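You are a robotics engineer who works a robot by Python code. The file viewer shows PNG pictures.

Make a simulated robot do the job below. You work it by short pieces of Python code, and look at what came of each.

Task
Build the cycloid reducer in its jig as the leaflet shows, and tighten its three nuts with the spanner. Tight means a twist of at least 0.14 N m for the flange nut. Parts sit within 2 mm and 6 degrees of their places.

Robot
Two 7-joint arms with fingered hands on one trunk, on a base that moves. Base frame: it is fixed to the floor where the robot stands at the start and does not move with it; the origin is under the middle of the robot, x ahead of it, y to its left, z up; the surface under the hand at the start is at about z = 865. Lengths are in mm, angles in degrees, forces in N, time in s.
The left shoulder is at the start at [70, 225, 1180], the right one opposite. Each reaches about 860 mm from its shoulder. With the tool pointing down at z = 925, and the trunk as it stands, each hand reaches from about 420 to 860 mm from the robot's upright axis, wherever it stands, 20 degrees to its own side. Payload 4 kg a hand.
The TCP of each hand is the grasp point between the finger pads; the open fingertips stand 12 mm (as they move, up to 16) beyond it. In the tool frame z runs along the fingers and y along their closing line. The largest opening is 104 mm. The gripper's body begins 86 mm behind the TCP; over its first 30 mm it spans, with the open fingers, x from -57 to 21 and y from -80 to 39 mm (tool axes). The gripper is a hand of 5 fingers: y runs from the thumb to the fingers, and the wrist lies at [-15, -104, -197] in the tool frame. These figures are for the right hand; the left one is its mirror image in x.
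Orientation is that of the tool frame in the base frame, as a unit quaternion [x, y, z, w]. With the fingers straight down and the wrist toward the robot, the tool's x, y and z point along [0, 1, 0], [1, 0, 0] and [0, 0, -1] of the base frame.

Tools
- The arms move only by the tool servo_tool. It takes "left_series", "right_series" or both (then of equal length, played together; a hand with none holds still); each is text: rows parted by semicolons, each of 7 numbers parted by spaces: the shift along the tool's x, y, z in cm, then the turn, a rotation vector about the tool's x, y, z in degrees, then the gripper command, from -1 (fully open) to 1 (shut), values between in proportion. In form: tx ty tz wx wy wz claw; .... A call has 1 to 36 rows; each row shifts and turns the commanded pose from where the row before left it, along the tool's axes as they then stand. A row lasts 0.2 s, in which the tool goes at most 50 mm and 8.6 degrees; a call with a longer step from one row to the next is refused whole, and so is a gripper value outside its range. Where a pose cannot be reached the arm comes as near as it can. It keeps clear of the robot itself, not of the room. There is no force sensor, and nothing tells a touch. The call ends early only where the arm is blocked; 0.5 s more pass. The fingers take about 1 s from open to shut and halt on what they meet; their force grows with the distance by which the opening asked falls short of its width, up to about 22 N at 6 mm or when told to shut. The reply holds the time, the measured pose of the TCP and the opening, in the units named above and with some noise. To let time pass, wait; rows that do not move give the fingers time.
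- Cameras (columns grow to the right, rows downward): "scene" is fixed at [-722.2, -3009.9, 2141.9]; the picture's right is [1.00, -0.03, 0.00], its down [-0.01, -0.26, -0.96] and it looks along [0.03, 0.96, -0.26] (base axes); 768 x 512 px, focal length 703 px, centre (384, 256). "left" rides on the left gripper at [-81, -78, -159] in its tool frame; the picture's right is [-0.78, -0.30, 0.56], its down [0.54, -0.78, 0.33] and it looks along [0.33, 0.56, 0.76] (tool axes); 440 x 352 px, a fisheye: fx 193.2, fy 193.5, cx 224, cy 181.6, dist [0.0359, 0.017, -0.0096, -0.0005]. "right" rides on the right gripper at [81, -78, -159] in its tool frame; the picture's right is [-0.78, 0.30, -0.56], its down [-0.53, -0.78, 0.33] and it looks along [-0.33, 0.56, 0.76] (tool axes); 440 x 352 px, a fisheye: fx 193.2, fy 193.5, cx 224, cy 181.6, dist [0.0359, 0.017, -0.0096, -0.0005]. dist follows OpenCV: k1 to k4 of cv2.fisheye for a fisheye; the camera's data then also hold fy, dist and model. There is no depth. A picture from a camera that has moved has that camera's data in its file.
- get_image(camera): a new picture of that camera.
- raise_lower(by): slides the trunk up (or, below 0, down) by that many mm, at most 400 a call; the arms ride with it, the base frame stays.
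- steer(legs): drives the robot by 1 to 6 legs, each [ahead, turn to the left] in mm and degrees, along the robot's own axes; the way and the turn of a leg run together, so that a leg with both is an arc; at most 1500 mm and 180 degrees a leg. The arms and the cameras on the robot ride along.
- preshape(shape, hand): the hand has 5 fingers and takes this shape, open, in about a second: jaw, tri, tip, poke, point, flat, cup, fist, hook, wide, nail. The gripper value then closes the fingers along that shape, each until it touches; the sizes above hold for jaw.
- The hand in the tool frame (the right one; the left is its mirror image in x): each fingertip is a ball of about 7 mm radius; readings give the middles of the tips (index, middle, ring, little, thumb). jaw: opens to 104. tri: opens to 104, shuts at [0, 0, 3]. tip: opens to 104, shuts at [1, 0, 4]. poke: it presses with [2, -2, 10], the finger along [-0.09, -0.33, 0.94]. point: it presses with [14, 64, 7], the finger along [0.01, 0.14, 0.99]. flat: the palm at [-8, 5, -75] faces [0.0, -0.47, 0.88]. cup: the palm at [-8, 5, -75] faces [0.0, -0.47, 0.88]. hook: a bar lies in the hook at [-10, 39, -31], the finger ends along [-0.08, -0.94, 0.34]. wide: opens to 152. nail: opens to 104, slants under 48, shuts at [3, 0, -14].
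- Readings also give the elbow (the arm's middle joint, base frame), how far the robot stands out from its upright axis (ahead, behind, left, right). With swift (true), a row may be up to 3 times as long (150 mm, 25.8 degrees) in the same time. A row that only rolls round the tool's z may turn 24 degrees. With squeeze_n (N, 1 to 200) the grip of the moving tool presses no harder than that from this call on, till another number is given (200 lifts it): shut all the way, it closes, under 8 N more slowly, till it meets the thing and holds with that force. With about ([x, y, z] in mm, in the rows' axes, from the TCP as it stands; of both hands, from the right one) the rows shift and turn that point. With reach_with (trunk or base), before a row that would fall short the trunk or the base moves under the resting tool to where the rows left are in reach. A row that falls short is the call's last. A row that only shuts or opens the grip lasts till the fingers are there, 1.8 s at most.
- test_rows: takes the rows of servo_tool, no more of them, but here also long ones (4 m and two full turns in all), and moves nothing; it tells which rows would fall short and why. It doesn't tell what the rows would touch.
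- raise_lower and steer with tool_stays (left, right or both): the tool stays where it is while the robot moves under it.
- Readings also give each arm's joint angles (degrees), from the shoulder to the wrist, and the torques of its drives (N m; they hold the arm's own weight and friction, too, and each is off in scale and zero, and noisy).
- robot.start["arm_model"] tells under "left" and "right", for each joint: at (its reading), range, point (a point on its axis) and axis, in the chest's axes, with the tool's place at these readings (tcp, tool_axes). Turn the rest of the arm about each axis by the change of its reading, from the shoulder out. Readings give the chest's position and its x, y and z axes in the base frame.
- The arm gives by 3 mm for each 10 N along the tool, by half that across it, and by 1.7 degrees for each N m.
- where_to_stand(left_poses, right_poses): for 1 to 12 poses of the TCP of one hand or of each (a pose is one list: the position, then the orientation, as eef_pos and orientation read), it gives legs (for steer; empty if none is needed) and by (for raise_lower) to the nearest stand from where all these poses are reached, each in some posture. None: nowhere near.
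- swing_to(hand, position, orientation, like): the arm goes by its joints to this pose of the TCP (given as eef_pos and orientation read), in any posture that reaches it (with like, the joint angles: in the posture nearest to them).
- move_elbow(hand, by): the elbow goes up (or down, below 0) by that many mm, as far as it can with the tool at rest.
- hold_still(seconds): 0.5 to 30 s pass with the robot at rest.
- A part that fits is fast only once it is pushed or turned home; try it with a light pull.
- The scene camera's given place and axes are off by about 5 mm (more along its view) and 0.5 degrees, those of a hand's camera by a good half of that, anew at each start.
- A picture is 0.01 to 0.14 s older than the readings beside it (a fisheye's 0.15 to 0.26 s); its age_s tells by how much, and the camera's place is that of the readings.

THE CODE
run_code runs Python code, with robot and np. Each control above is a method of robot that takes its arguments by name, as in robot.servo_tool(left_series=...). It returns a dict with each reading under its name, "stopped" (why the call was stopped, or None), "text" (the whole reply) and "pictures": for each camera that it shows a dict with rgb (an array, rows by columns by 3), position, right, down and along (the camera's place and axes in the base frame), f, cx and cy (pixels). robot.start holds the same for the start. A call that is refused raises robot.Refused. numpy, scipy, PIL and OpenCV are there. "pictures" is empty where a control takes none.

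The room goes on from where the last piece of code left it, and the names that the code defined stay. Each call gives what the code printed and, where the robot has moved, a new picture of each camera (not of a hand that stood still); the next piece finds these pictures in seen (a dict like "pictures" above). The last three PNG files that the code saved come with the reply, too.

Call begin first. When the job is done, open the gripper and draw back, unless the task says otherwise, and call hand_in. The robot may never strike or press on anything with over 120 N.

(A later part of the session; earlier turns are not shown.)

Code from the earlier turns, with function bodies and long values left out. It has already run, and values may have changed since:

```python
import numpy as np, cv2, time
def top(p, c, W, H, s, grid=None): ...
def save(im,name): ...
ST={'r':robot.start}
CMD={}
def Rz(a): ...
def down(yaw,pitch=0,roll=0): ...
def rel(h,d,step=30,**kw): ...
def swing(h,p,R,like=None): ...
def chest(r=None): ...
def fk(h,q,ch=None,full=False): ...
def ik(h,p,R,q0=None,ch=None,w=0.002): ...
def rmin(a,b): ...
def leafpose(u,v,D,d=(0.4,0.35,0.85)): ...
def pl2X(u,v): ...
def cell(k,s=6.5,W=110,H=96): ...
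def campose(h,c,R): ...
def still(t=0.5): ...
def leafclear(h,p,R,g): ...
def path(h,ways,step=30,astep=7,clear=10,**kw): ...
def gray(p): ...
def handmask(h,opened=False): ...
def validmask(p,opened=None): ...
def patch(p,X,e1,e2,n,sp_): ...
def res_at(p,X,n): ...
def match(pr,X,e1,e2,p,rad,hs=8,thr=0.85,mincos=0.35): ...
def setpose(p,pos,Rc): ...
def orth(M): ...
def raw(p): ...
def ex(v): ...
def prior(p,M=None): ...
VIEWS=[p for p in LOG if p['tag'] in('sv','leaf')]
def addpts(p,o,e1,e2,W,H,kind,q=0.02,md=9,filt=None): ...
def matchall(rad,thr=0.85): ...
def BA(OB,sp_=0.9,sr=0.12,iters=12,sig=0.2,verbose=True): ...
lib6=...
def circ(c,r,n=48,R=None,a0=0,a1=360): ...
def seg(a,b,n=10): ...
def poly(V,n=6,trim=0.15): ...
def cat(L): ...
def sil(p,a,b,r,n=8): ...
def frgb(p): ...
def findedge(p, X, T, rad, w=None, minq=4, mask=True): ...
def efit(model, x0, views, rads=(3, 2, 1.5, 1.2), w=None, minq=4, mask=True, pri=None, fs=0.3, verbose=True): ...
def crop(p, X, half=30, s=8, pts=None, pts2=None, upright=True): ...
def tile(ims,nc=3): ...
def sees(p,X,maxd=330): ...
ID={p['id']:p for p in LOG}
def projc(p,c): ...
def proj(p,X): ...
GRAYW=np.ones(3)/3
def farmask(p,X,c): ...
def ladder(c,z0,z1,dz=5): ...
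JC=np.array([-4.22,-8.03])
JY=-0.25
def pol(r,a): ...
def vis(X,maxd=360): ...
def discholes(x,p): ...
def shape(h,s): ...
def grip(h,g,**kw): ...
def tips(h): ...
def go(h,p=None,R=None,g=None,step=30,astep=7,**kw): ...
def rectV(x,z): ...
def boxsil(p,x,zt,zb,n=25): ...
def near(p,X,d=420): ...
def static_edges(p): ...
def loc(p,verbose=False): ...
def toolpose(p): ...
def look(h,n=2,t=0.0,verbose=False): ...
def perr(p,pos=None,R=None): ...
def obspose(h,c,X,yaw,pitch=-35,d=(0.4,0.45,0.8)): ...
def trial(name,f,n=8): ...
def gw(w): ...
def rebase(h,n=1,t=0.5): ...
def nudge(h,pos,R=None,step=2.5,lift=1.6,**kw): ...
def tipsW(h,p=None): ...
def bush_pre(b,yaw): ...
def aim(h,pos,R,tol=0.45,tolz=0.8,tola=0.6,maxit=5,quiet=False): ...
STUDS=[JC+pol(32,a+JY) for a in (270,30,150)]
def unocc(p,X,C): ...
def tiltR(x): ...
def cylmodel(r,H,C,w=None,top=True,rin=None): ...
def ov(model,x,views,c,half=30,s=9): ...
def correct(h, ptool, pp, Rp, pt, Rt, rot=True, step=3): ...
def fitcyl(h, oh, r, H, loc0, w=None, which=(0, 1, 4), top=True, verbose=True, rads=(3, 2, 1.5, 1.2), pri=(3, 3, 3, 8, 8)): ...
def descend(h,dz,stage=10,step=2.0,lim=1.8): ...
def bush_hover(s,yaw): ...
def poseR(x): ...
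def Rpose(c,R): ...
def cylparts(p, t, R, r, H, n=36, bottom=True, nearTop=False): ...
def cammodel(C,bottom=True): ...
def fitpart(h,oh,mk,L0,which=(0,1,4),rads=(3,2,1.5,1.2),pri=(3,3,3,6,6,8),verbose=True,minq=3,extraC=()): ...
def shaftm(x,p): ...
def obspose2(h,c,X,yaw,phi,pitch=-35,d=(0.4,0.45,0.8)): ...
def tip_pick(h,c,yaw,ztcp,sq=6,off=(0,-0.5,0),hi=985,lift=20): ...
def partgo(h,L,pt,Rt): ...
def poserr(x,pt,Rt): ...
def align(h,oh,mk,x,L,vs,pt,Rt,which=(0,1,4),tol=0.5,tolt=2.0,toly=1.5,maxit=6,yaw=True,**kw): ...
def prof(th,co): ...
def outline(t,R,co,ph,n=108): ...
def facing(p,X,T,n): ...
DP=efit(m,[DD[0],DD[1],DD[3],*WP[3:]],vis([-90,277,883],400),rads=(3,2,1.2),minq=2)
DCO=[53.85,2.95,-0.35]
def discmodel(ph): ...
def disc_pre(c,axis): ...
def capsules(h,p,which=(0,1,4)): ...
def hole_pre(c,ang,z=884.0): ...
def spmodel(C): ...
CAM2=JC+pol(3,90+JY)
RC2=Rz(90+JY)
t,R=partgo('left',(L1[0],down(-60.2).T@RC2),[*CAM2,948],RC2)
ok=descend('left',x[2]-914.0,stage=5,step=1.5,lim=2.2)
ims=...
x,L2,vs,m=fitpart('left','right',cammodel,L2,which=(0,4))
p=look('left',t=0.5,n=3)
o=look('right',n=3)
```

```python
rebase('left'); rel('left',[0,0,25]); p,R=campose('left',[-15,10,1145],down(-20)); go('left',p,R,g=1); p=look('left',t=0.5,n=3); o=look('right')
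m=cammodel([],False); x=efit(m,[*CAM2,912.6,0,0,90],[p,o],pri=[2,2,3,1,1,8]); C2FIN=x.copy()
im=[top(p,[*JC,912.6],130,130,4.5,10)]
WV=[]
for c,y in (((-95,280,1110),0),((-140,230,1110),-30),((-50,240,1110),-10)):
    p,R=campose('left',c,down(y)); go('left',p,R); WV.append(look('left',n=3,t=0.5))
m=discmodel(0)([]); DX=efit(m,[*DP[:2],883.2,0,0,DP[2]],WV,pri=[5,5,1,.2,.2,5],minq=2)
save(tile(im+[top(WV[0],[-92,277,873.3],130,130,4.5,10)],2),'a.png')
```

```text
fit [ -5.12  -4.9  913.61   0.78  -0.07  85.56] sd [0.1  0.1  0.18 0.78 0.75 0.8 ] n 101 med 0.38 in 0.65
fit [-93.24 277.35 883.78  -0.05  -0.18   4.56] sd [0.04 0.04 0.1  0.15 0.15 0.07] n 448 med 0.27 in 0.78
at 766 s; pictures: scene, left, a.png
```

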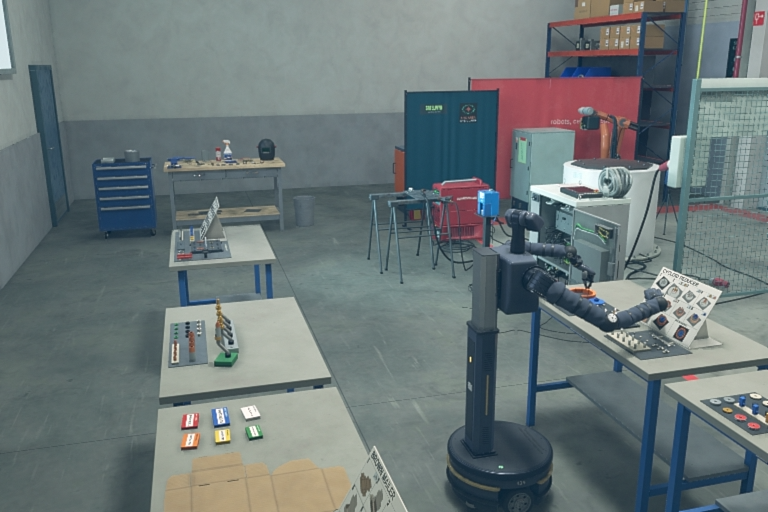

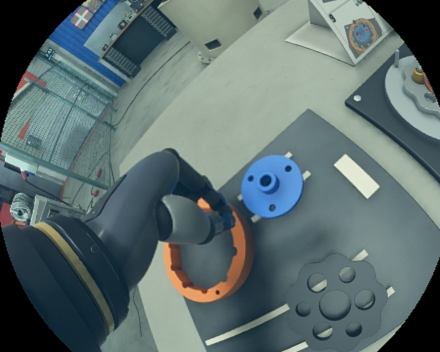

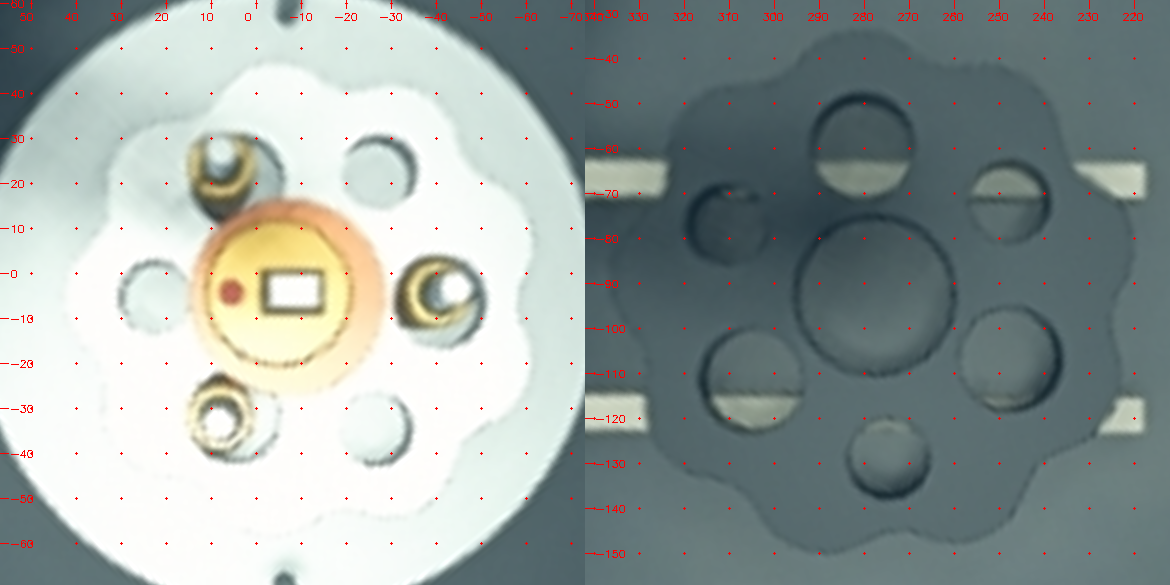

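```python
DX[2]=883.2; DX[3:5]=0; mk=discmodel(0)
def hole_pre(c,ang,z,w):
    R=down(ang); hole=np.r_[np.array(c[:2])+pol(35,ang),z]
    path('left',[([*CMD['left'][0][:2],960],None,gw(w)),([*(hole[:2]-pol(50,ang)),940],R)]); still()
    T=tips('left'); print(ST['r']['left_opening'],T[[0,4]].tolist()); f=(T[0,:2]+[0,w/2+6.8])/2
    t=hole-R@[f[0],f[1],0]
    go('left',[t[0],t[1],899],R,step=12); p=aim('left',[t[0],t[1],899],R,tol=0.7,tolz=1.2)
    return t,R,p
rebase('left'); t,R,p=hole_pre(DX,DX[5]-60,885.0,86.5)
m=mk(capsules('left',p,(0,4))); x=efit(m,DX,[p],mask=False,pri=[3,3,.2,.2,.2,1],minq=2); print(x-DX,p['locinfo'])
ims=ov(m,x,[p],x[:3],75,4); assert np.linalg.norm(x[:2]-DX[:2])<1.5
t=t+np.r_[(x[:2]-DX[:2])*0.7,0]
go('left',t+[0,0,6],step=2); go('left',t,step=1.5); p0=look('left',t=0.5); print(perr(p0),tips('left')[[0,4]].tolist())
assert abs(perr(p0)[0][2])<1.8
grip('left',gw(68),squeeze_n=7); still(); grip('left',gw(68),squeeze_n=15); still(); print(ST['r']['left_opening'],tips('left')[[0,4]].tolist())
rel('left',[-9,0,1],step=1.5); still(); grip('left',gw(86)); p=rebase('left',n=3)
m=mk(capsules('left',p,(0,4))); x=efit(m,x+[-8,0,0,0,0,0],[p],rads=(4,3,2,1.2),mask=False,pri=[3,3,.2,.2,.2,5],minq=2)
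save(tile(ims+ov(m,x,[p],x[:3],75,4),2),'a.png'); print(tipsW('left',p)[[0,4]],x[:2]+pol(35,x[5]-60))
```

```text
85.5 [[0.4, 50.9, 4.0], [-0.3, -50.9, 3.2]]
aim left 2 [-0.3  -0.12 -0.39] [-0.2   0.11 -0.3 ]
fit [-92.82 277.63 883.09   0.08   0.17   4.56] sd [0.11 0.08 0.16 0.16 0.15 0.15] n 120 med 0.21 in 0.82
[ 0.422  0.282 -0.109  0.076  0.165  0.   ] pts 2 edges 175 med 0.14 in 0.91 d [ 0.48  0.76  0.67 -0.06 -0.03  0.02] sd [0.21 0.41 0.28]
(array([ 0.168,  0.233, -1.074]), array([ 0.075, -0.074,  0.033])) [[0.4, 50.9, 4.0], [-0.3, -50.9, 3.2]]
77.8 [[0.2, 45.5, 4.9], [0.1, -45.8, 2.9]]
fit [-101.63  279.1   883.06    0.01    0.09    3.68] sd [0.12 0.09 0.17 0.16 0.15 0.18] n 104 med 0.23 in 0.77
[[ -81.687  249.921  882.751]
 [-138.059  331.915  883.601]] [-82.221 249.972]
at 782 s; pictures: scene, left, a.png
```

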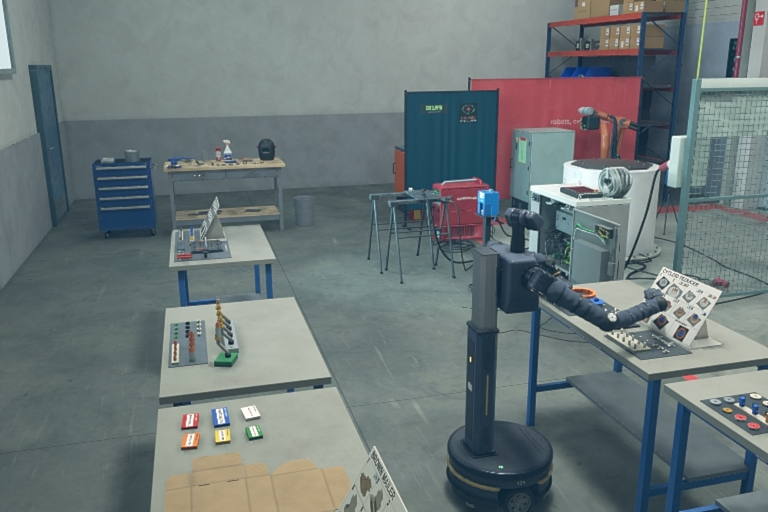

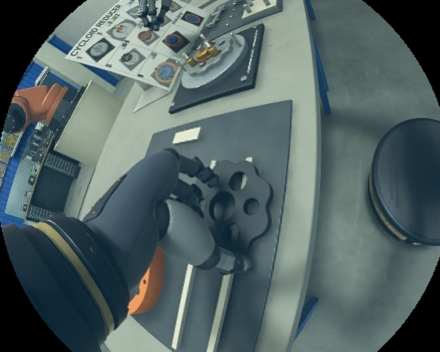

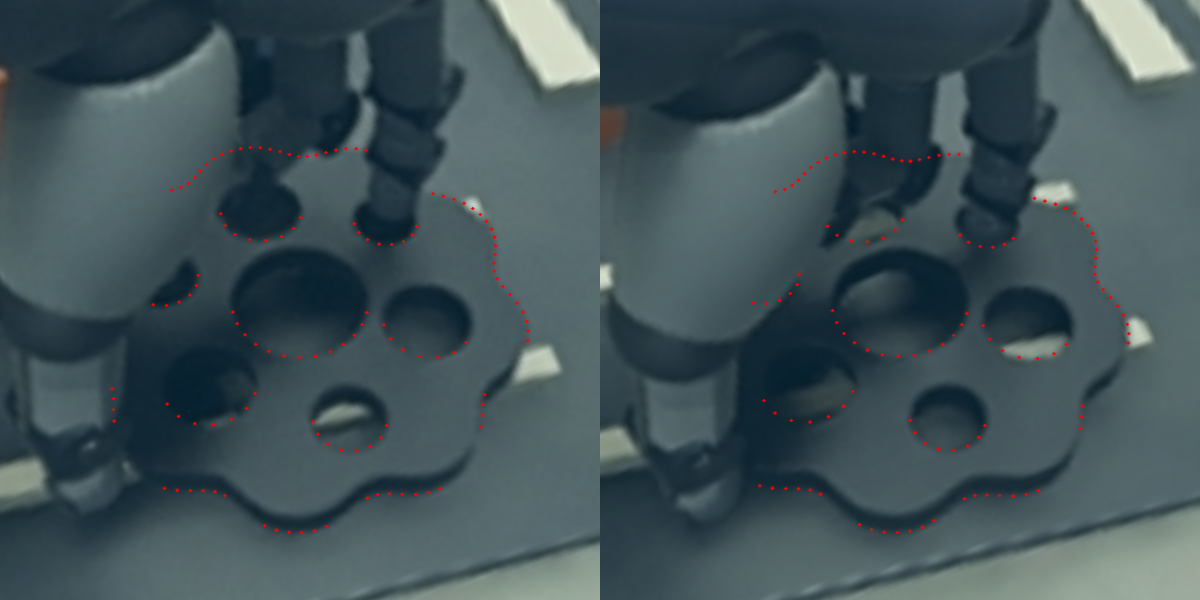

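```python
DX=x.copy(); R=down(DX[5]-60); hole=np.r_[DX[:2]+pol(35,DX[5]-60),880.6]; T=tips('left'); f=(T[0,:2]+[0,49.8])/2; t=hole-R@[f[0],f[1],0]; print(T[[0,4]].tolist(),t-p['tool'][0])
go('left',t,R,step=1.5); p0=look('left',t=0.5); print(perr(p0))
grip('left',gw(68),squeeze_n=7); still(); grip('left',1,squeeze_n=20); still(); print(ST['r']['left_opening'],tips('left').tolist())
for i in range(4):
    if i in(1,2): rel('left',[0,0,4],step=2)
    if i==3: still(5)
    p=look('left',t=0.5,n=3); m=mk(capsules('left',p,(0,4))); x=efit(m,x+[0,0,3*(i in(1,2)),0,0,0],[p],rads=(3,2,1.2),mask=False,pri=[3,3,3,3,3,5],minq=2)
    print(p['tool'][0],'dz %.2f'%(p['tool'][0][2]-x[2]),ST['r']['left_opening'],tips('left')[[0,4]].tolist())
    if ST['r']['left_opening']<72: break
save(tile(ov(m,x,[p],x[:3],80,4),2),'a.png')
```

```text
[[0.8, 49.7, 3.9], [0.3, -49.8, 2.9]] [ 0.146  0.569 -5.978]
(array([ 0.586,  0.85 , -0.108]), array([ 0.333, -0.05 ,  0.112]))
77.8 [[-1.0, 45.0, 3.4], [8.1, -3.7, -58.5], [25.2, -4.8, -64.8], [37.3, -6.2, -71.0], [-0.2, -45.9, 3.5]]
fit [-101.16  278.66  882.12   -0.5    -0.11    3.9 ] sd [0.22 0.13 0.36 0.27 0.27 0.17] n 102 med 0.23 in 0.80
[-109.292  291.937  880.417] dz -1.71 77.8 [[-1.0, 45.0, 3.4], [-0.2, -45.9, 3.5]]
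fit [-98.41 277.51 881.17   0.92   3.25   3.81] sd [0.26 0.15 0.41 0.26 0.3  0.18] n 101 med 0.34 in 0.58
[-110.171  292.421  881.56 ] dz 0.39 77.8 [[-1.0, 45.0, 3.4], [-0.8, -46.1, 2.7]]
fit [-96.78 276.76 884.     1.66   1.88   3.49] sd [0.24 0.13 0.39 0.26 0.27 0.18] n 98 med 0.28 in 0.66
[-109.263  292.043  885.288] dz 1.29 77.8 [[0.4, 45.4, 3.7], [0.5, -46.0, 3.8]]
fit [-97.03 276.97 884.36   1.76   2.16   3.8 ] sd [0.24 0.13 0.39 0.25 0.25 0.16] n 101 med 0.24 in 0.73
[-109.374  292.01   885.072] dz 0.72 77.8 [[0.4, 45.4, 3.7], [0.5, -46.0, 3.8]]
at 796 s; pictures: scene, left, a.png
```

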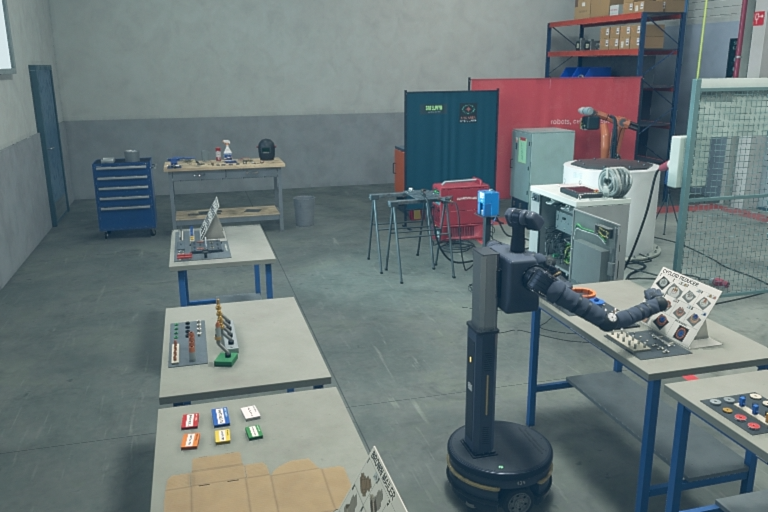

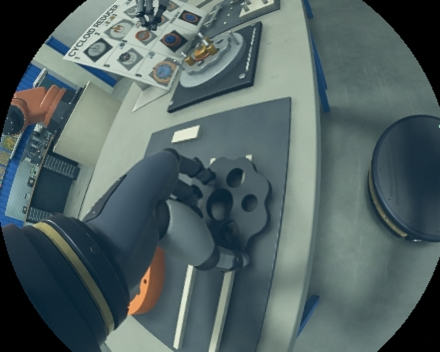

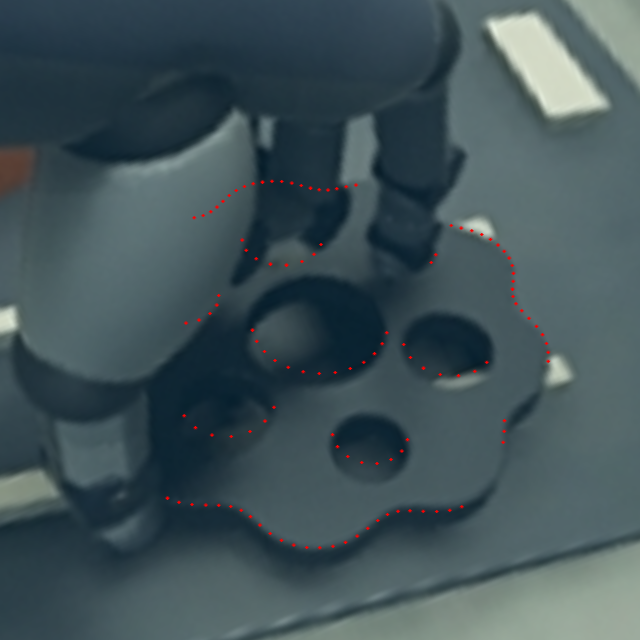

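```python
src=lib6[lib6.index('def findedge'):lib6.index('def efit')].replace("else: G=-np.einsum('nsc,nc->ns',d,np.broadcast_to(np.asarray(w,float),(len(X),3)))","else:\n        w=np.broadcast_to(np.asarray(w,float),(len(X),3)); G=np.where((abs(w).sum(1)==0)[:,None],np.linalg.norm(d,axis=2)/1.73,-np.einsum('nsc,nc->ns',d,w))")
exec(src); open('lib2.py','a').write('\n'+src)
def discmodel2(ph):
    def mk(C):
        def m(x,p):
            R=poseR(x); t=np.array(x[:3]); n=R[:,2]; L=[];W=[]
            X,T=outline(t,R,DCO,np.radians(ph),126); L.append((X,T)); W.append(facing(p,X,T,n)*1.0)
            for k in range(7):
                c=t if k==6 else t+R@np.r_[pol(32 if k%2==0 else 35,60*k),0]; r=17 if k==6 else (11,8.5)[k%2]
                X,T=circ(c,r,28 if k==6 else 16,R); L.append((X,T)); W.append(~facing(p,X,T,n)*-1.0)
            X,T=cat(L); return X,T,np.concatenate(W)[:,None]*GRAYW,unocc(p,X,C)
        return m
    return mk
mk=discmodel2(0); m=mk(capsules('left',p,(0,4)))
x=efit(m,[-101.3,278.8,885,0,0,3.7],[p],rads=(3,2,1.2),mask=False,pri=[3,3,3,3,3,5],minq=2); print('dz %.2f'%(p['tool'][0][2]-x[2])); ims=ov(m,x,[p],x[:3],80,4)
rel('left',[0,0,6],step=2); p=look('left',t=0.5,n=3); m=mk(capsules('left',p,(0,4)))
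x=efit(m,x+[0,0,6,0,0,0],[p],rads=(3,2,1.2),mask=False,pri=[3,3,3,3,3,5],minq=2); print('dz %.2f'%(p['tool'][0][2]-x[2]),ST['r']['left_opening'],ST['r']['left_joint torques'])
save(tile(ims+ov(m,x,[p],x[:3],80,4),2),'a.png')
```

```text
fit [-100.49  278.66  885.08   -0.64   -0.51    4.42] sd [0.22 0.11 0.33 0.24 0.21 0.13] n 158 med 0.22 in 0.84
dz -0.01
fit [-101.24  279.75  895.26    0.12   -0.17    4.54] sd [0.21 0.1  0.31 0.22 0.21 0.13] n 160 med 0.19 in 0.83
dz -1.54 77.8 [13.56, 6.95, 5.65, 2.08, 0.51, 1.34, 0.01]
at 797 s; pictures: scene, left, a.png
```

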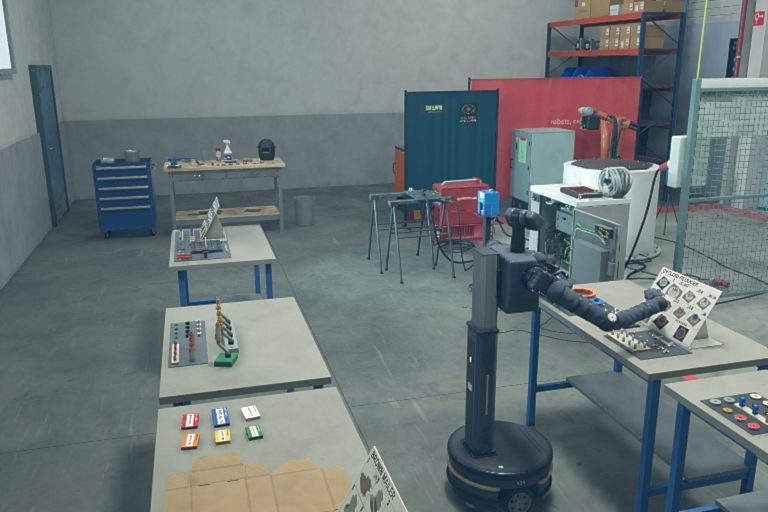

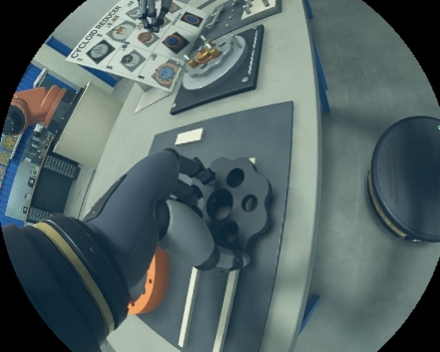

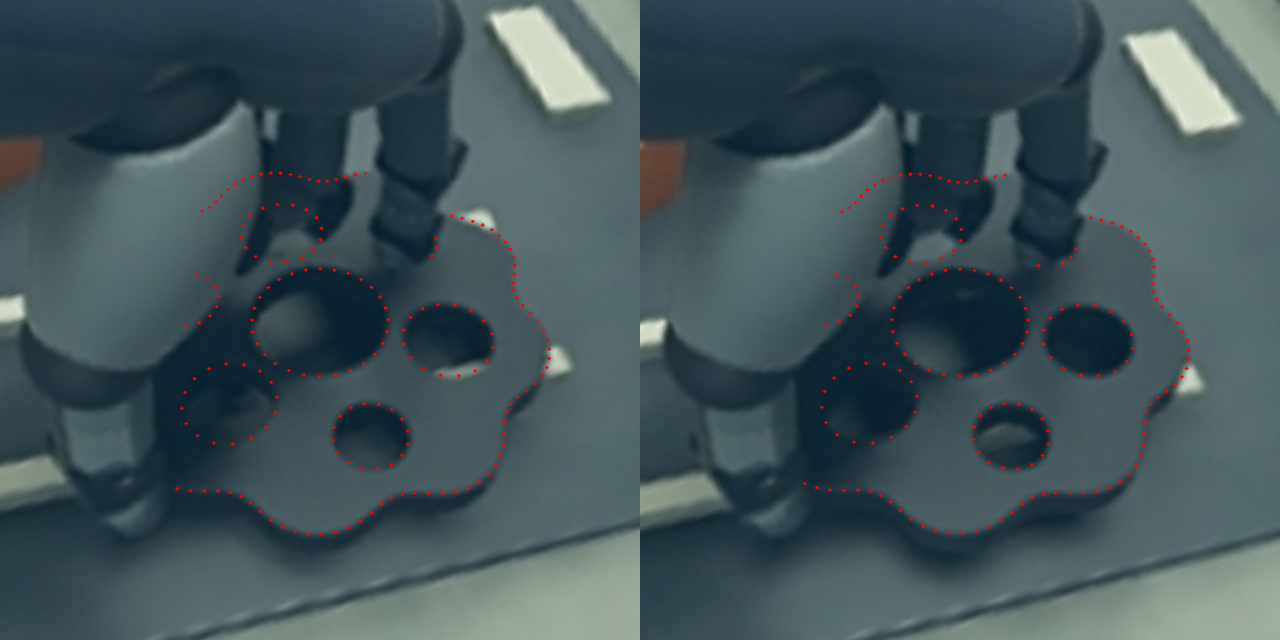

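```python
a,R=p['tool']; CMD['left']=(a,R); L1=(R.T@(x[:3]-a),R.T@poseR(x))
D2=np.array([-4.5,-4.8]); RD2=Rz(30+JY)
t,R=partgo('left',L1,[JC[0],JC[1]+1.5,952],RD2)
path('left',[(a+[0,0,25],None,None,6),([-70,170,925],R,None,12),([-60,130,960],R,None,10),(t+[0,0,5],R,None,10),(t,R,None,3)],astep=3)
kw=dict(which=(0,4),minq=2)
x,L2,vs,m=fitpart('left','right',mk,L1,**kw); print(L1[0],L2[0],poserr(x,[*D2,952],RD2),ST['r']['left_opening'])
ims=ov(m,x,vs,x[:3]-[0,0,15],75,4)
correct('left',vs[0]['tool'],x[:3],poseR(x),[JC[0],JC[1]+1.5,946],RD2)
x,L2,vs,m=fitpart('left','right',mk,L2,**kw); print(poserr(x,[JC[0],JC[1]+1.5,946],RD2))
go('left',CMD['left'][0]+np.array([JC[0],JC[1]+2,930])-x[:3],step=2.5)
x,L2,vs,m=fitpart('left','right',mk,L2,**kw); print(L2[0],poserr(x,[*D2,930],RD2))
x,L2,vs,m,ok=align('left','right',mk,x,L2,vs,[D2[0],D2[1]-0.4,927],RD2,tol=0.5,tolt=1.2,toly=0.8,**kw)
save(tile(ims+ov(m,x,vs,x[:3],75,4),2),'a.png'); print(ok)
```

```text
fit [ -4.04  -8.09 953.29   1.91  -0.44  29.97] sd [0.05 0.06 0.04 0.06 0.07 0.11] n 359 med 0.26 in 0.77
[-0.432 15.219 -1.657] [-0.352 15.329 -1.862] (array([ 0.459, -3.289,  1.291]), array([ 1.911, -0.447,  0.216])) 77.8
fit [ -4.43  -7.02 944.99   0.    -0.16  30.49] sd [0.05 0.06 0.04 0.06 0.07 0.12] n 365 med 0.27 in 0.81
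(array([-0.213, -0.49 , -1.007]), array([ 0.003, -0.164,  0.742]))
fit [ -5.09  -5.49 931.95   0.21  -0.34  29.92] sd [0.05 0.06 0.04 0.06 0.08 0.11] n 358 med 0.24 in 0.80
[-0.258 15.274 -1.846] (array([-0.595, -0.688,  1.952]), array([ 0.208, -0.344,  0.17 ]))
  align [ 0.08  0.09 -0.18] [ 0.3 -0.4  0.3] L [-0.2 15.3 -1.8] in 0.78
True
at 812 s; pictures: scene, left, a.png
```

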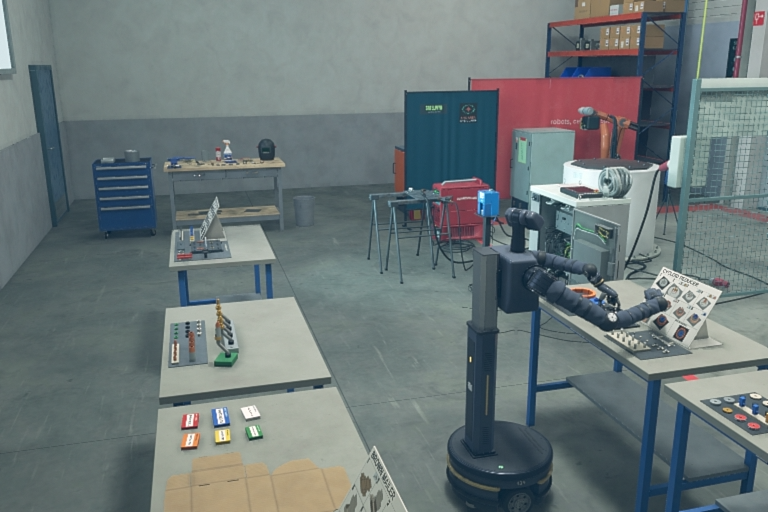

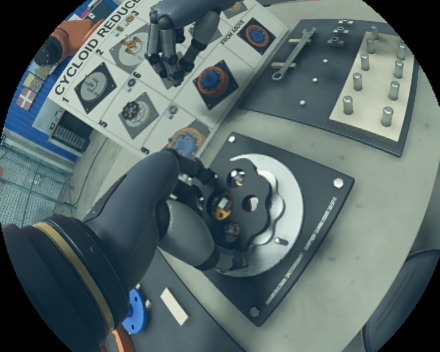

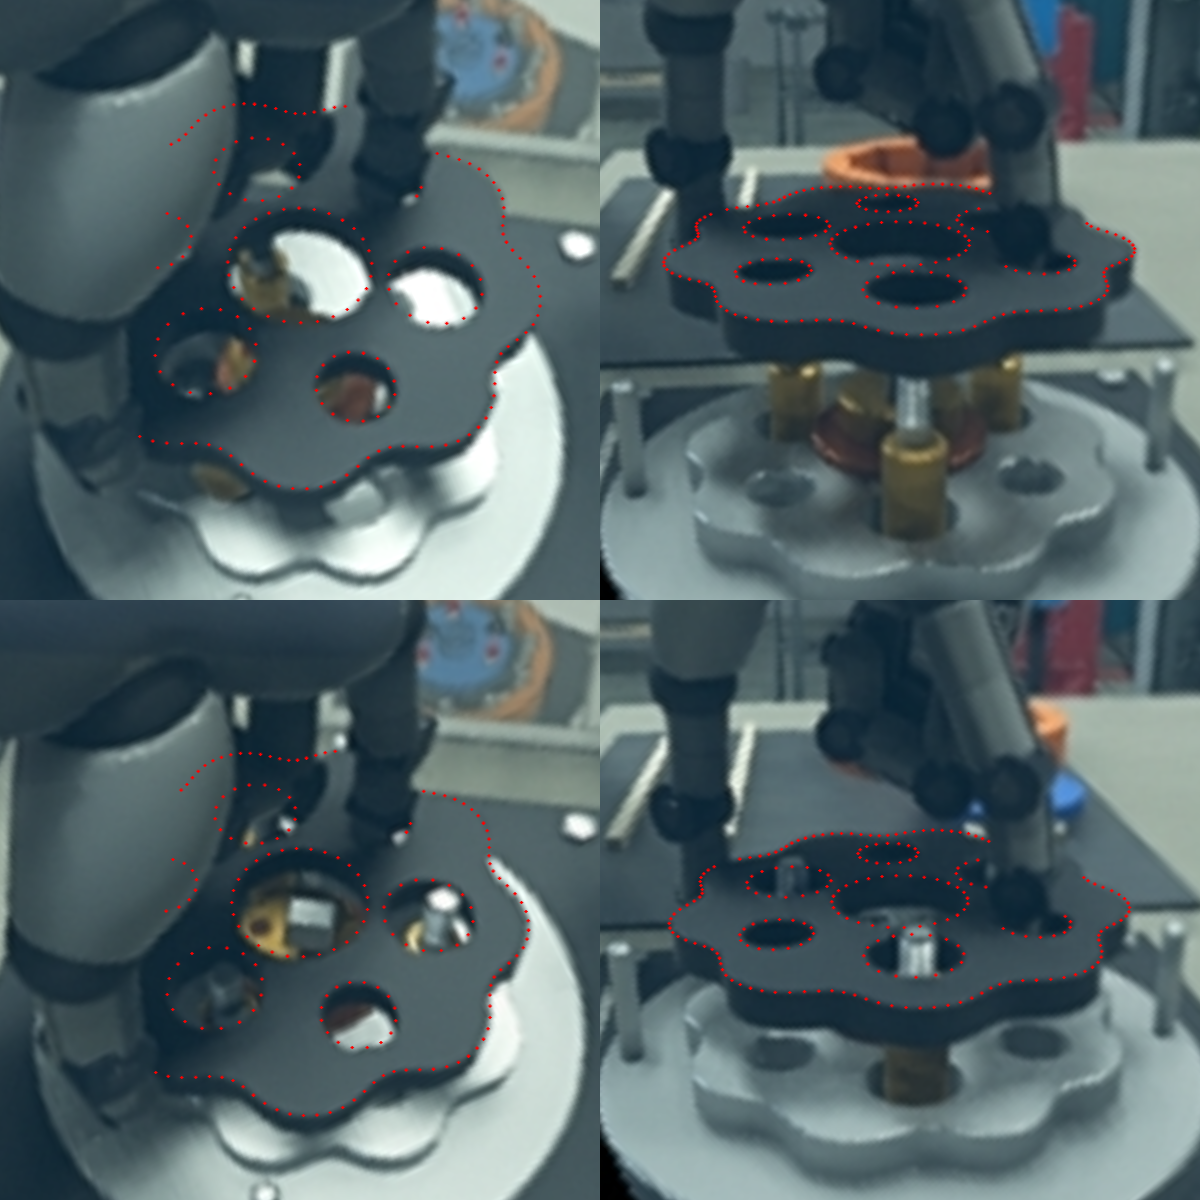

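```python
for zt in (924,921,917.5,914):
    go('left',CMD['left'][0]+np.r_[D2-[0,0.3],zt]-x[:3],step=1.5); c0=CMD['left'][0].copy()
    x,L2,vs,m=fitpart('left','right',mk,L2,**kw); e,a_=poserr(x,[*D2,zt],RD2); print(L2[0],e,a_,vs[0]['tool'][0]-c0,ST['r']['left_joint torques'])
    if e[2]>1.6 or np.hypot(a_[0],a_[1])>1.5: print('RESIST'); break
save(tile(ov(m,x,vs,x[:3]+[0,0,5],75,4),2),'a.png')
```

```text
fit [ -4.73  -6.87 923.53   0.14  -0.36  30.29] sd [0.05 0.06 0.05 0.06 0.08 0.11] n 359 med 0.26 in 0.75
[-0.347 15.331 -1.749] [-0.227 -2.067 -0.472] [ 0.141 -0.362  0.542] [-0.219 -1.601 -0.433] [19.7, 2.73, 6.07, 2.29, -0.48, 1.26, 0.03]
fit [ -4.04  -4.33 921.24   0.15  -0.28  30.49] sd [0.05 0.06 0.05 0.06 0.08 0.11] n 349 med 0.27 in 0.74
[-0.372 15.243 -1.702] [0.461 0.467 0.235] [ 0.146 -0.283  0.745] [0.548 0.742 0.28 ] [19.98, 1.83, 5.83, 2.58, -0.51, 1.25, 0.0]
fit [ -4.15  -4.24 917.23  -0.09  -0.04  30.46] sd [0.05 0.06 0.05 0.06 0.09 0.11] n 345 med 0.28 in 0.78
[-0.413 15.188 -1.572] [ 0.347  0.563 -0.275] [-0.086 -0.044  0.71 ] [ 0.418  0.875 -0.143] [20.07, 2.02, 5.89, 2.68, -0.46, 1.28, 0.04]
fit [ -4.4   -5.62 914.97   0.01  -0.17  30.39] sd [0.05 0.06 0.05 0.07 0.09 0.12] n 343 med 0.27 in 0.74
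[-0.483 15.277 -1.742] [ 0.102 -0.815  0.97 ] [ 0.007 -0.168  0.636] [ 0.058 -0.418  0.794] [19.69, 2.11, 5.77, 2.41, -0.51, 1.35, 0.02]
at 817 s; pictures: scene, left, a.png
```

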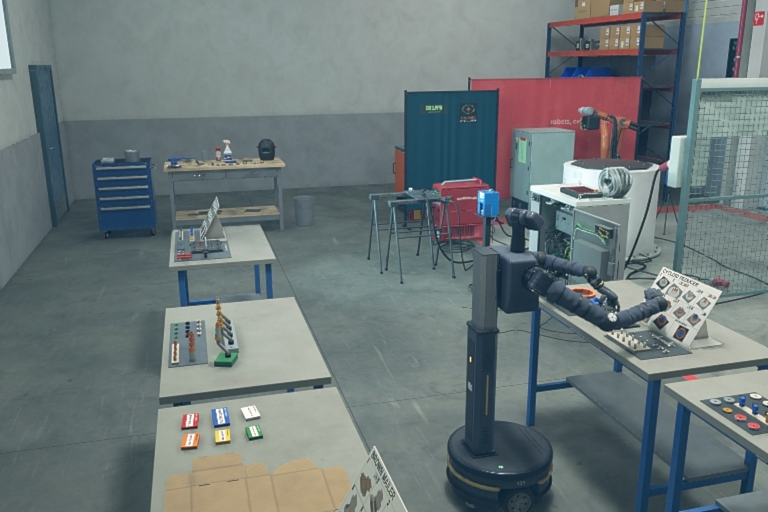

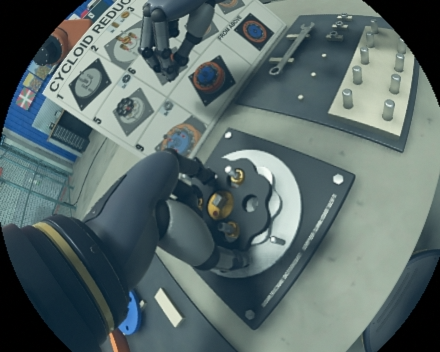

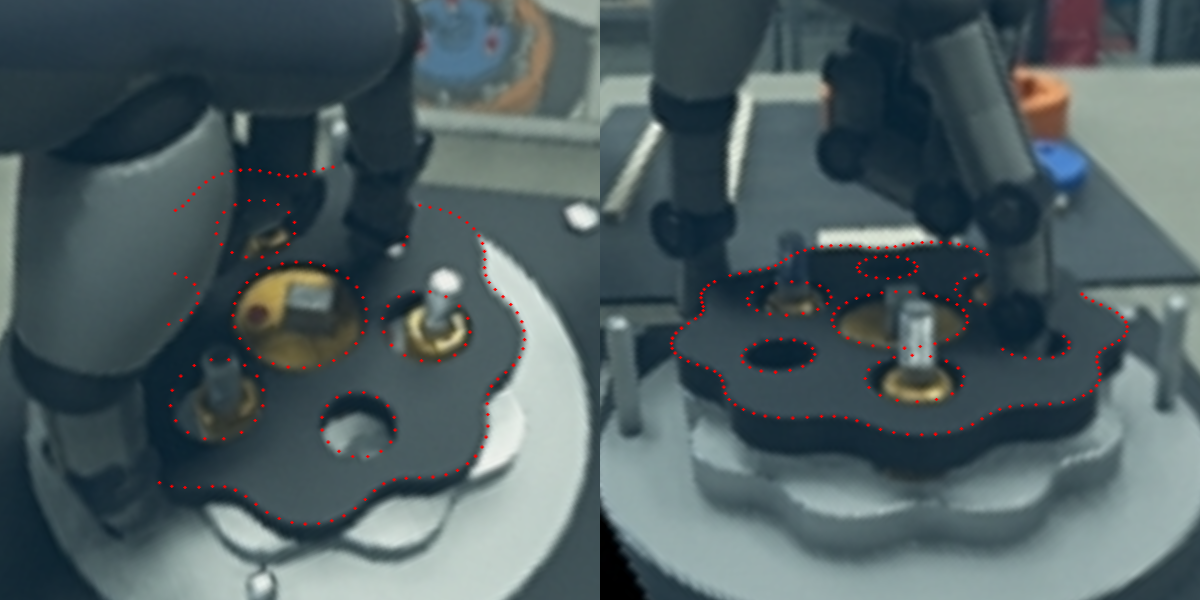

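```python
go('left',CMD['left'][0]+[0,0.6,-2.0],Rz(-0.5)@CMD['left'][1],step=1.5); still()
grip('left',gw(85)); still(); print(tips('left')[[0,4]].tolist())
rel('left',[0,0,14],step=2.5); rel('left',[0,0,45],step=10)
JV2=[]
for c,y in (((-10,20,1150),-20),((-80,40,1140),-50),((-90,-40,1140),0)):
    p,R=campose('left',c,down(y)); go('left',p,R,g=1); JV2.append(look('left',t=0.5,n=3))
o=look('right',n=3)
m=mk([]); DFIN=efit(m,[*D2,912.8,0,0,29.75],JV2+[o],pri=[2,2,3,3,3,8],minq=2)
def mw(x,p):
    X,T=outline(np.r_[x[:2],898.5],Rz(x[2]),DCO,np.radians(20),180)
    # hidden by the dark disc?
    k=(912.8-X[:,2])/(p['position'][2]-X[:,2]); u=np.ones(len(X),bool)
    for z in (912.8,907,902.8):
        k=(z-X[:,2])/(p['position'][2]-X[:,2]); Q=X[:,:2]+k[:,None]*(p['position'][:2]-X[:,:2])-DFIN[:2]
        u&=np.hypot(*Q.T)>prof(np.arctan2(Q[:,1],Q[:,0])-np.radians(DFIN[5]),DCO)+1.5
    return X,T,GRAYW,u&facing(p,X,T,[0,0,1.])
WF=efit(mw,[-4.8,-11.3,-90.4],JV2+[o],minq=3)
save(tile([top(JV2[0],[*JC,912.8],170,170,3.6,10),crop(JV2[1],[*JC,905],85,3.6,mw(WF,JV2[1])[0][mw(WF,JV2[1])[3]],m(DFIN,JV2[1])[0])],2),'a.png')
```

```text
[[-0.9, 49.4, 3.4], [-0.2, -50.9, 2.5]]
fit [ -4.65  -5.64 912.51   0.18   0.7   29.92] sd [0.03 0.03 0.05 0.07 0.08 0.06] n 897 med 0.28 in 0.73
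fit [ -4.31 -11.63 -91.06] sd [0.08 0.09 0.21] n 100 med 0.21 in 0.91
at 833 s; pictures: scene, left, a.png
```

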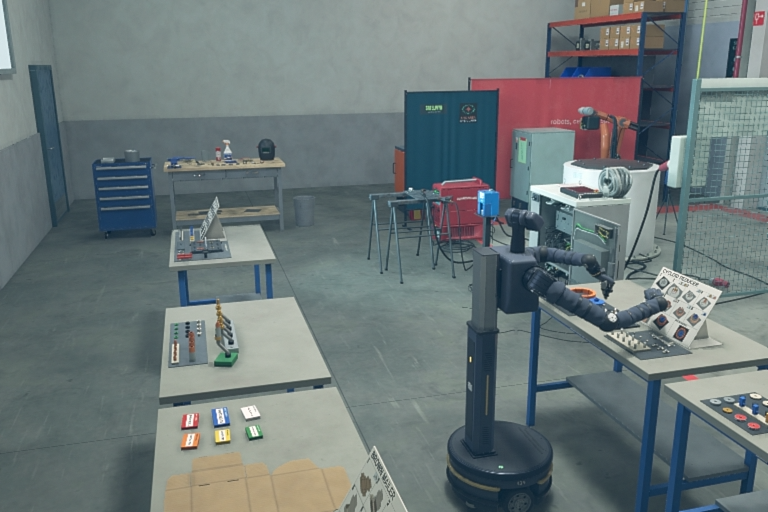

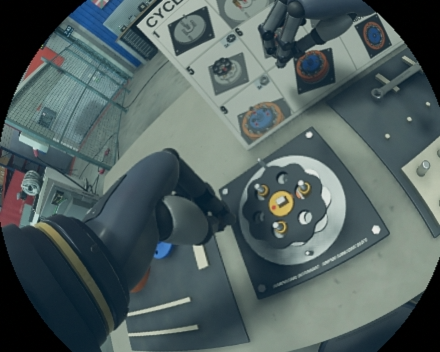

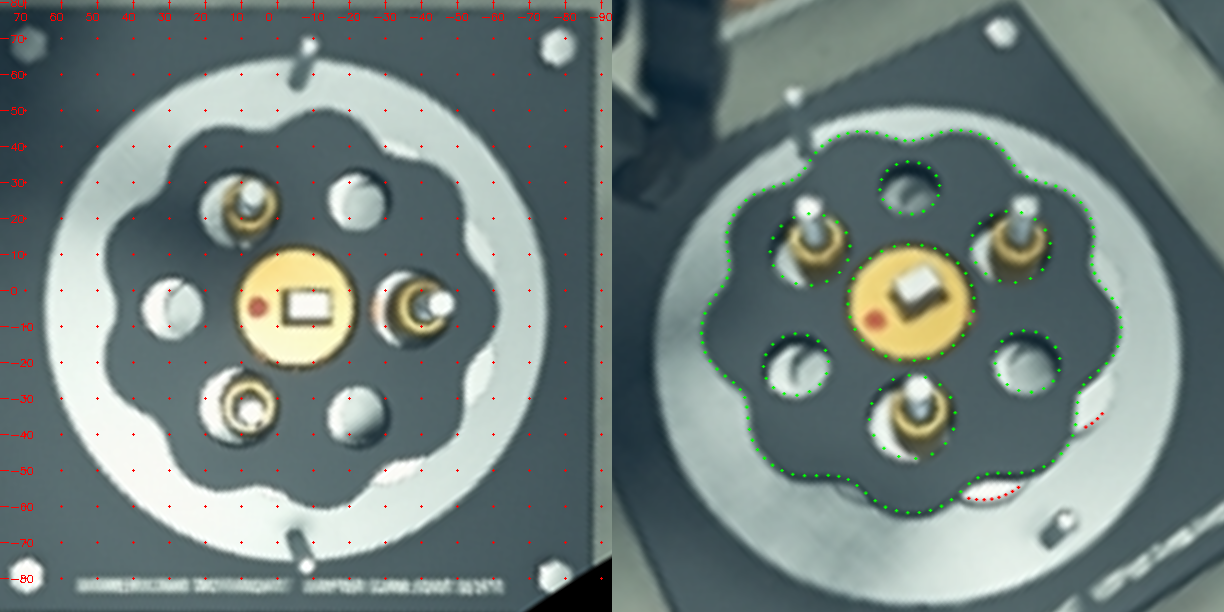

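```python
RV=[]
for c,y in (((55,400,1130),0),((0,340,1130),-30),((-30,410,1130),10)):
    p,R=campose('left',c,down(y)); path('left',[(p+[0,0,20],R),(p,R)] if not RV else [(p,R)]); RV.append(look('left',n=3,t=0.5))
def ringedges(t,R,ro,ri,rp,pr,rd,dr):
    L=[circ(t,ro,96,R)];S=[np.ones(96)]
    for k in range(10):
        L.append(circ(t,ri,5,R,18+36*k+9,18+36*k+27)); S.append(-np.ones(5))
        L.append(circ(t+R@np.r_[pol(rp,18+36*k),0],pr,5,R,18+36*k-55,18+36*k+55)); S.append(-np.ones(5))
    for k in (0,180): L.append(circ(t+R@np.r_[pol(rd,k),0],dr,14,R)); S.append(-np.ones(14))
    return (*cat(L),np.concatenate(S))
ORW=np.array([.6,.4,-.2])
def m(x,p):
    X,T,S=ringedges(np.array(x[:3]),Rz(x[3]),*x[4:]); return X,T,S[:,None]*ORW
RG=efit(m,[62.4,393.5,891.1,-0.2,78,61.3,60,7,70.2,3.6],RV+[ID[35],ID[42]],rads=(2,1.5,1.2))
PINS=[]
for ix in (-68,-114):
    for k in range(5):
        c=[ix-0.2*k,-187.6-45*k]; vs=[p for p in VIEWS if sees(p,np.r_[c,890],330) and np.hypot(*(p['position'][:2]-c))>40]
        def m(x,p):
            X,T=sil(p,[x[0],x[1],880],[x[0],x[1],x[2]-3],x[3],8); X2,T2=circ(x[:3],x[3]-0.3,16); return np.vstack([X,X2]),np.vstack([T,T2]),None,np.r_[np.ones(16,bool),~facing(p,X2,T2,[0,0,1.])]
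        PINS.append(efit(m,[*c,901,6],vs,rads=(4,3,2,1.2)))
save(tile([top(RV[0],[62,393.5,891.1],170,170,4,10),crop(ID[22],[-68,-322,890],35,9)],2),'a.png')
```

```text
loc 442 pts 0 edges 37 med 0.08 in 1.00 d [ 0.21  1.14  0.42 -0.05  0.01 -0.03] sd [0.43 0.42 0.74]
loc 444 pts 0 edges 44 med 0.09 in 1.00 d [-0.21 -0.27 -0.2   0.03 -0.02  0.  ] sd [0.55 0.4  0.69]
fit [ 62.4  393.67 891.04  -0.3   78.13  61.17  60.19   6.2   70.4    3.  ] sd [0.03 0.02 0.09 0.04 0.04 0.04 0.25 0.22 0.06 0.04] n 1111 med 0.14 in 0.97
fit [ -65.34 -187.8   900.05    6.1 ] sd [0.06 0.07 0.22 0.05] n 122 med 0.18 in 0.90
fit [ -64.84 -232.08  901.81    5.24] sd [0.07 0.12 0.36 0.07] n 93 med 0.36 in 0.63
fit [ -65.9  -278.21  899.53    6.05] sd [0.05 0.1  0.25 0.05] n 120 med 0.21 in 0.81
fit [ -66.13 -322.22  901.82    5.78] sd [0.07 0.1  0.28 0.08] n 96 med 0.28 in 0.72
fit [ -66.42 -367.94  900.25    6.16] sd [0.06 0.08 0.23 0.05] n 122 med 0.17 in 0.86
fit [-115.02 -186.83  897.94    5.75] sd [0.1  0.11 0.69 0.08] n 45 med 0.21 in 0.69
fit [-115.97 -232.04  895.3     5.97] sd [0.11 0.1  0.6  0.08] n 48 med 0.28 in 0.71
fit [-115.87 -277.23  901.24    4.48] sd [24.74 32.89 91.12  1.83] n 8 med 0.03 in 1.00
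fit [-117.2  -322.04  899.85    5.07] sd [0.07 0.11 0.43 0.06] n 73 med 0.24 in 0.68
fit [-111.15 -355.03  934.53    4.37] sd [ 6.11 11.9  33.95  0.86] n 24 med 0.16 in 0.92
at 846 s; pictures: scene, left, a.png
```

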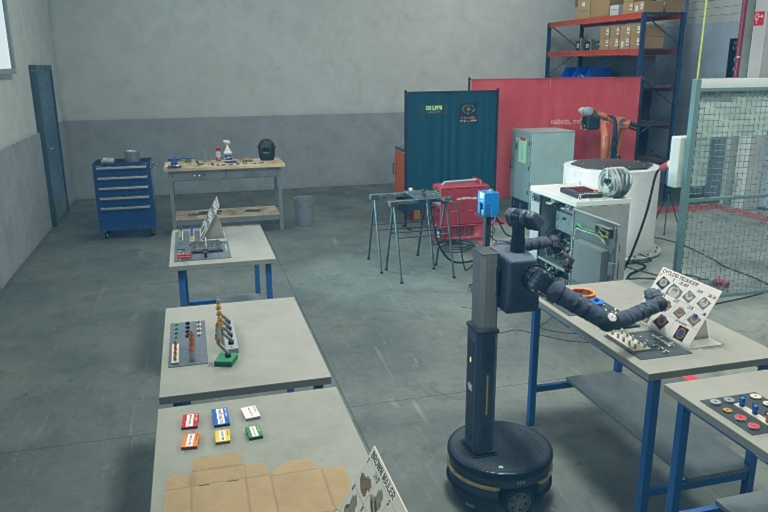

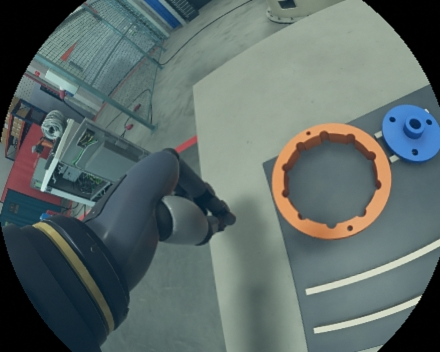

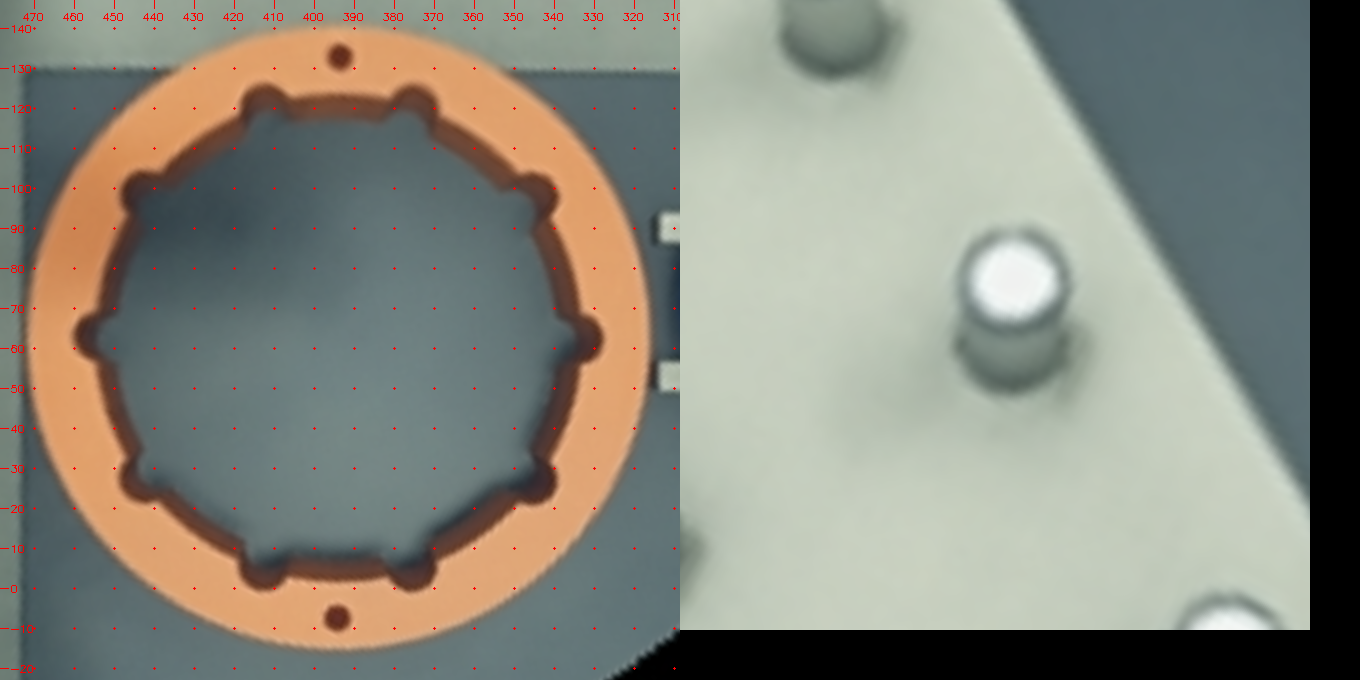

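```python
RGP=[78.1,61.2,60.1,6.35,70.35,3.1]
def ringmodel(C):
    def m(x,p):
        R=poseR(x); t=np.array(x[:3]); X,T,S=ringedges(t,R,*RGP); W=S[:,None]*np.array([.6,.4,-.2])
        far=(~facing(p,X,T,R[:,2]))&(S>0); W[far]=np.array([.7,0,-.7])
        nearin=facing(p,X,T,R[:,2])&(S<0); W[nearin]=-np.array([.7,0,-.7])
        return X,T,W,unocc(p,X,C)
    return m
RX=np.r_[RG[:2],891.1,0,0,RG[3]]
rebase('left'); go('left',[-20,393,950],down(0)); shape('left','tri'); grip('left',gw(29))
R=down(RG[3],-17); mid=np.r_[RG[:2]+pol(69.4,180+RG[3]),882.0]; t=mid-R@[0,0,3.5]
go('left',t+[0,0,28],R,step=12); p=aim('left',t+[0,0,28],R,tol=1,tolz=1.5)
x=efit(ringmodel(capsules('left',p)),RX,[p],mask=False,pri=[3,3,.2,.1,.1,.3]); t[:2]+=x[:2]-RX[:2]; RX=x
go('left',t,step=3); p0=look('left',t=0.5,n=2); print(perr(p0),tipsW('left',p0)[[0,1,4]],p0['locinfo'])
m=ringmodel(capsules('left',p0)); x=efit(m,RX,[p0],mask=False,pri=[3,3,3,.1,.1,.3])
save(crop(p0,RX[:3]-[25,0,0],85,4,m(x,p0)[0][m(x,p0)[3]],tipsW('left',p0)),'a.png')
```

```text
loc 445 pts 0 edges 44 med 0.07 in 1.00 d [-0.23 -0.38 -0.25  0.03 -0.02  0.01] sd [0.55 0.4  0.69]
aim left 1 [ 0.32 -0.31 -0.78] [-0.2   0.12 -0.13]
fit [ 62.6  393.75 891.1   -0.04  -0.06  -0.22] sd [0.19 0.08 0.15 0.07 0.06 0.12] n 151 med 0.13 in 0.94
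(array([0.063, 0.033, 0.291]), array([0.025, 0.007, 0.045])) [[ 13.726 385.52  888.022]
 [ 14.55  402.816 888.391]
 [-29.153 394.671 875.906]] pts 4 edges 49 med 0.15 in 0.82 d [ 0.19 -0.35  0.9  -0.03 -0.05  0.03] sd [0.29 0.33 0.19]
fit [ 62.38 393.8  891.34   0.03  -0.05  -0.08] sd [0.3  0.09 0.21 0.07 0.07 0.13] n 147 med 0.14 in 0.95
at 859 s; pictures: scene, left, a.png
```

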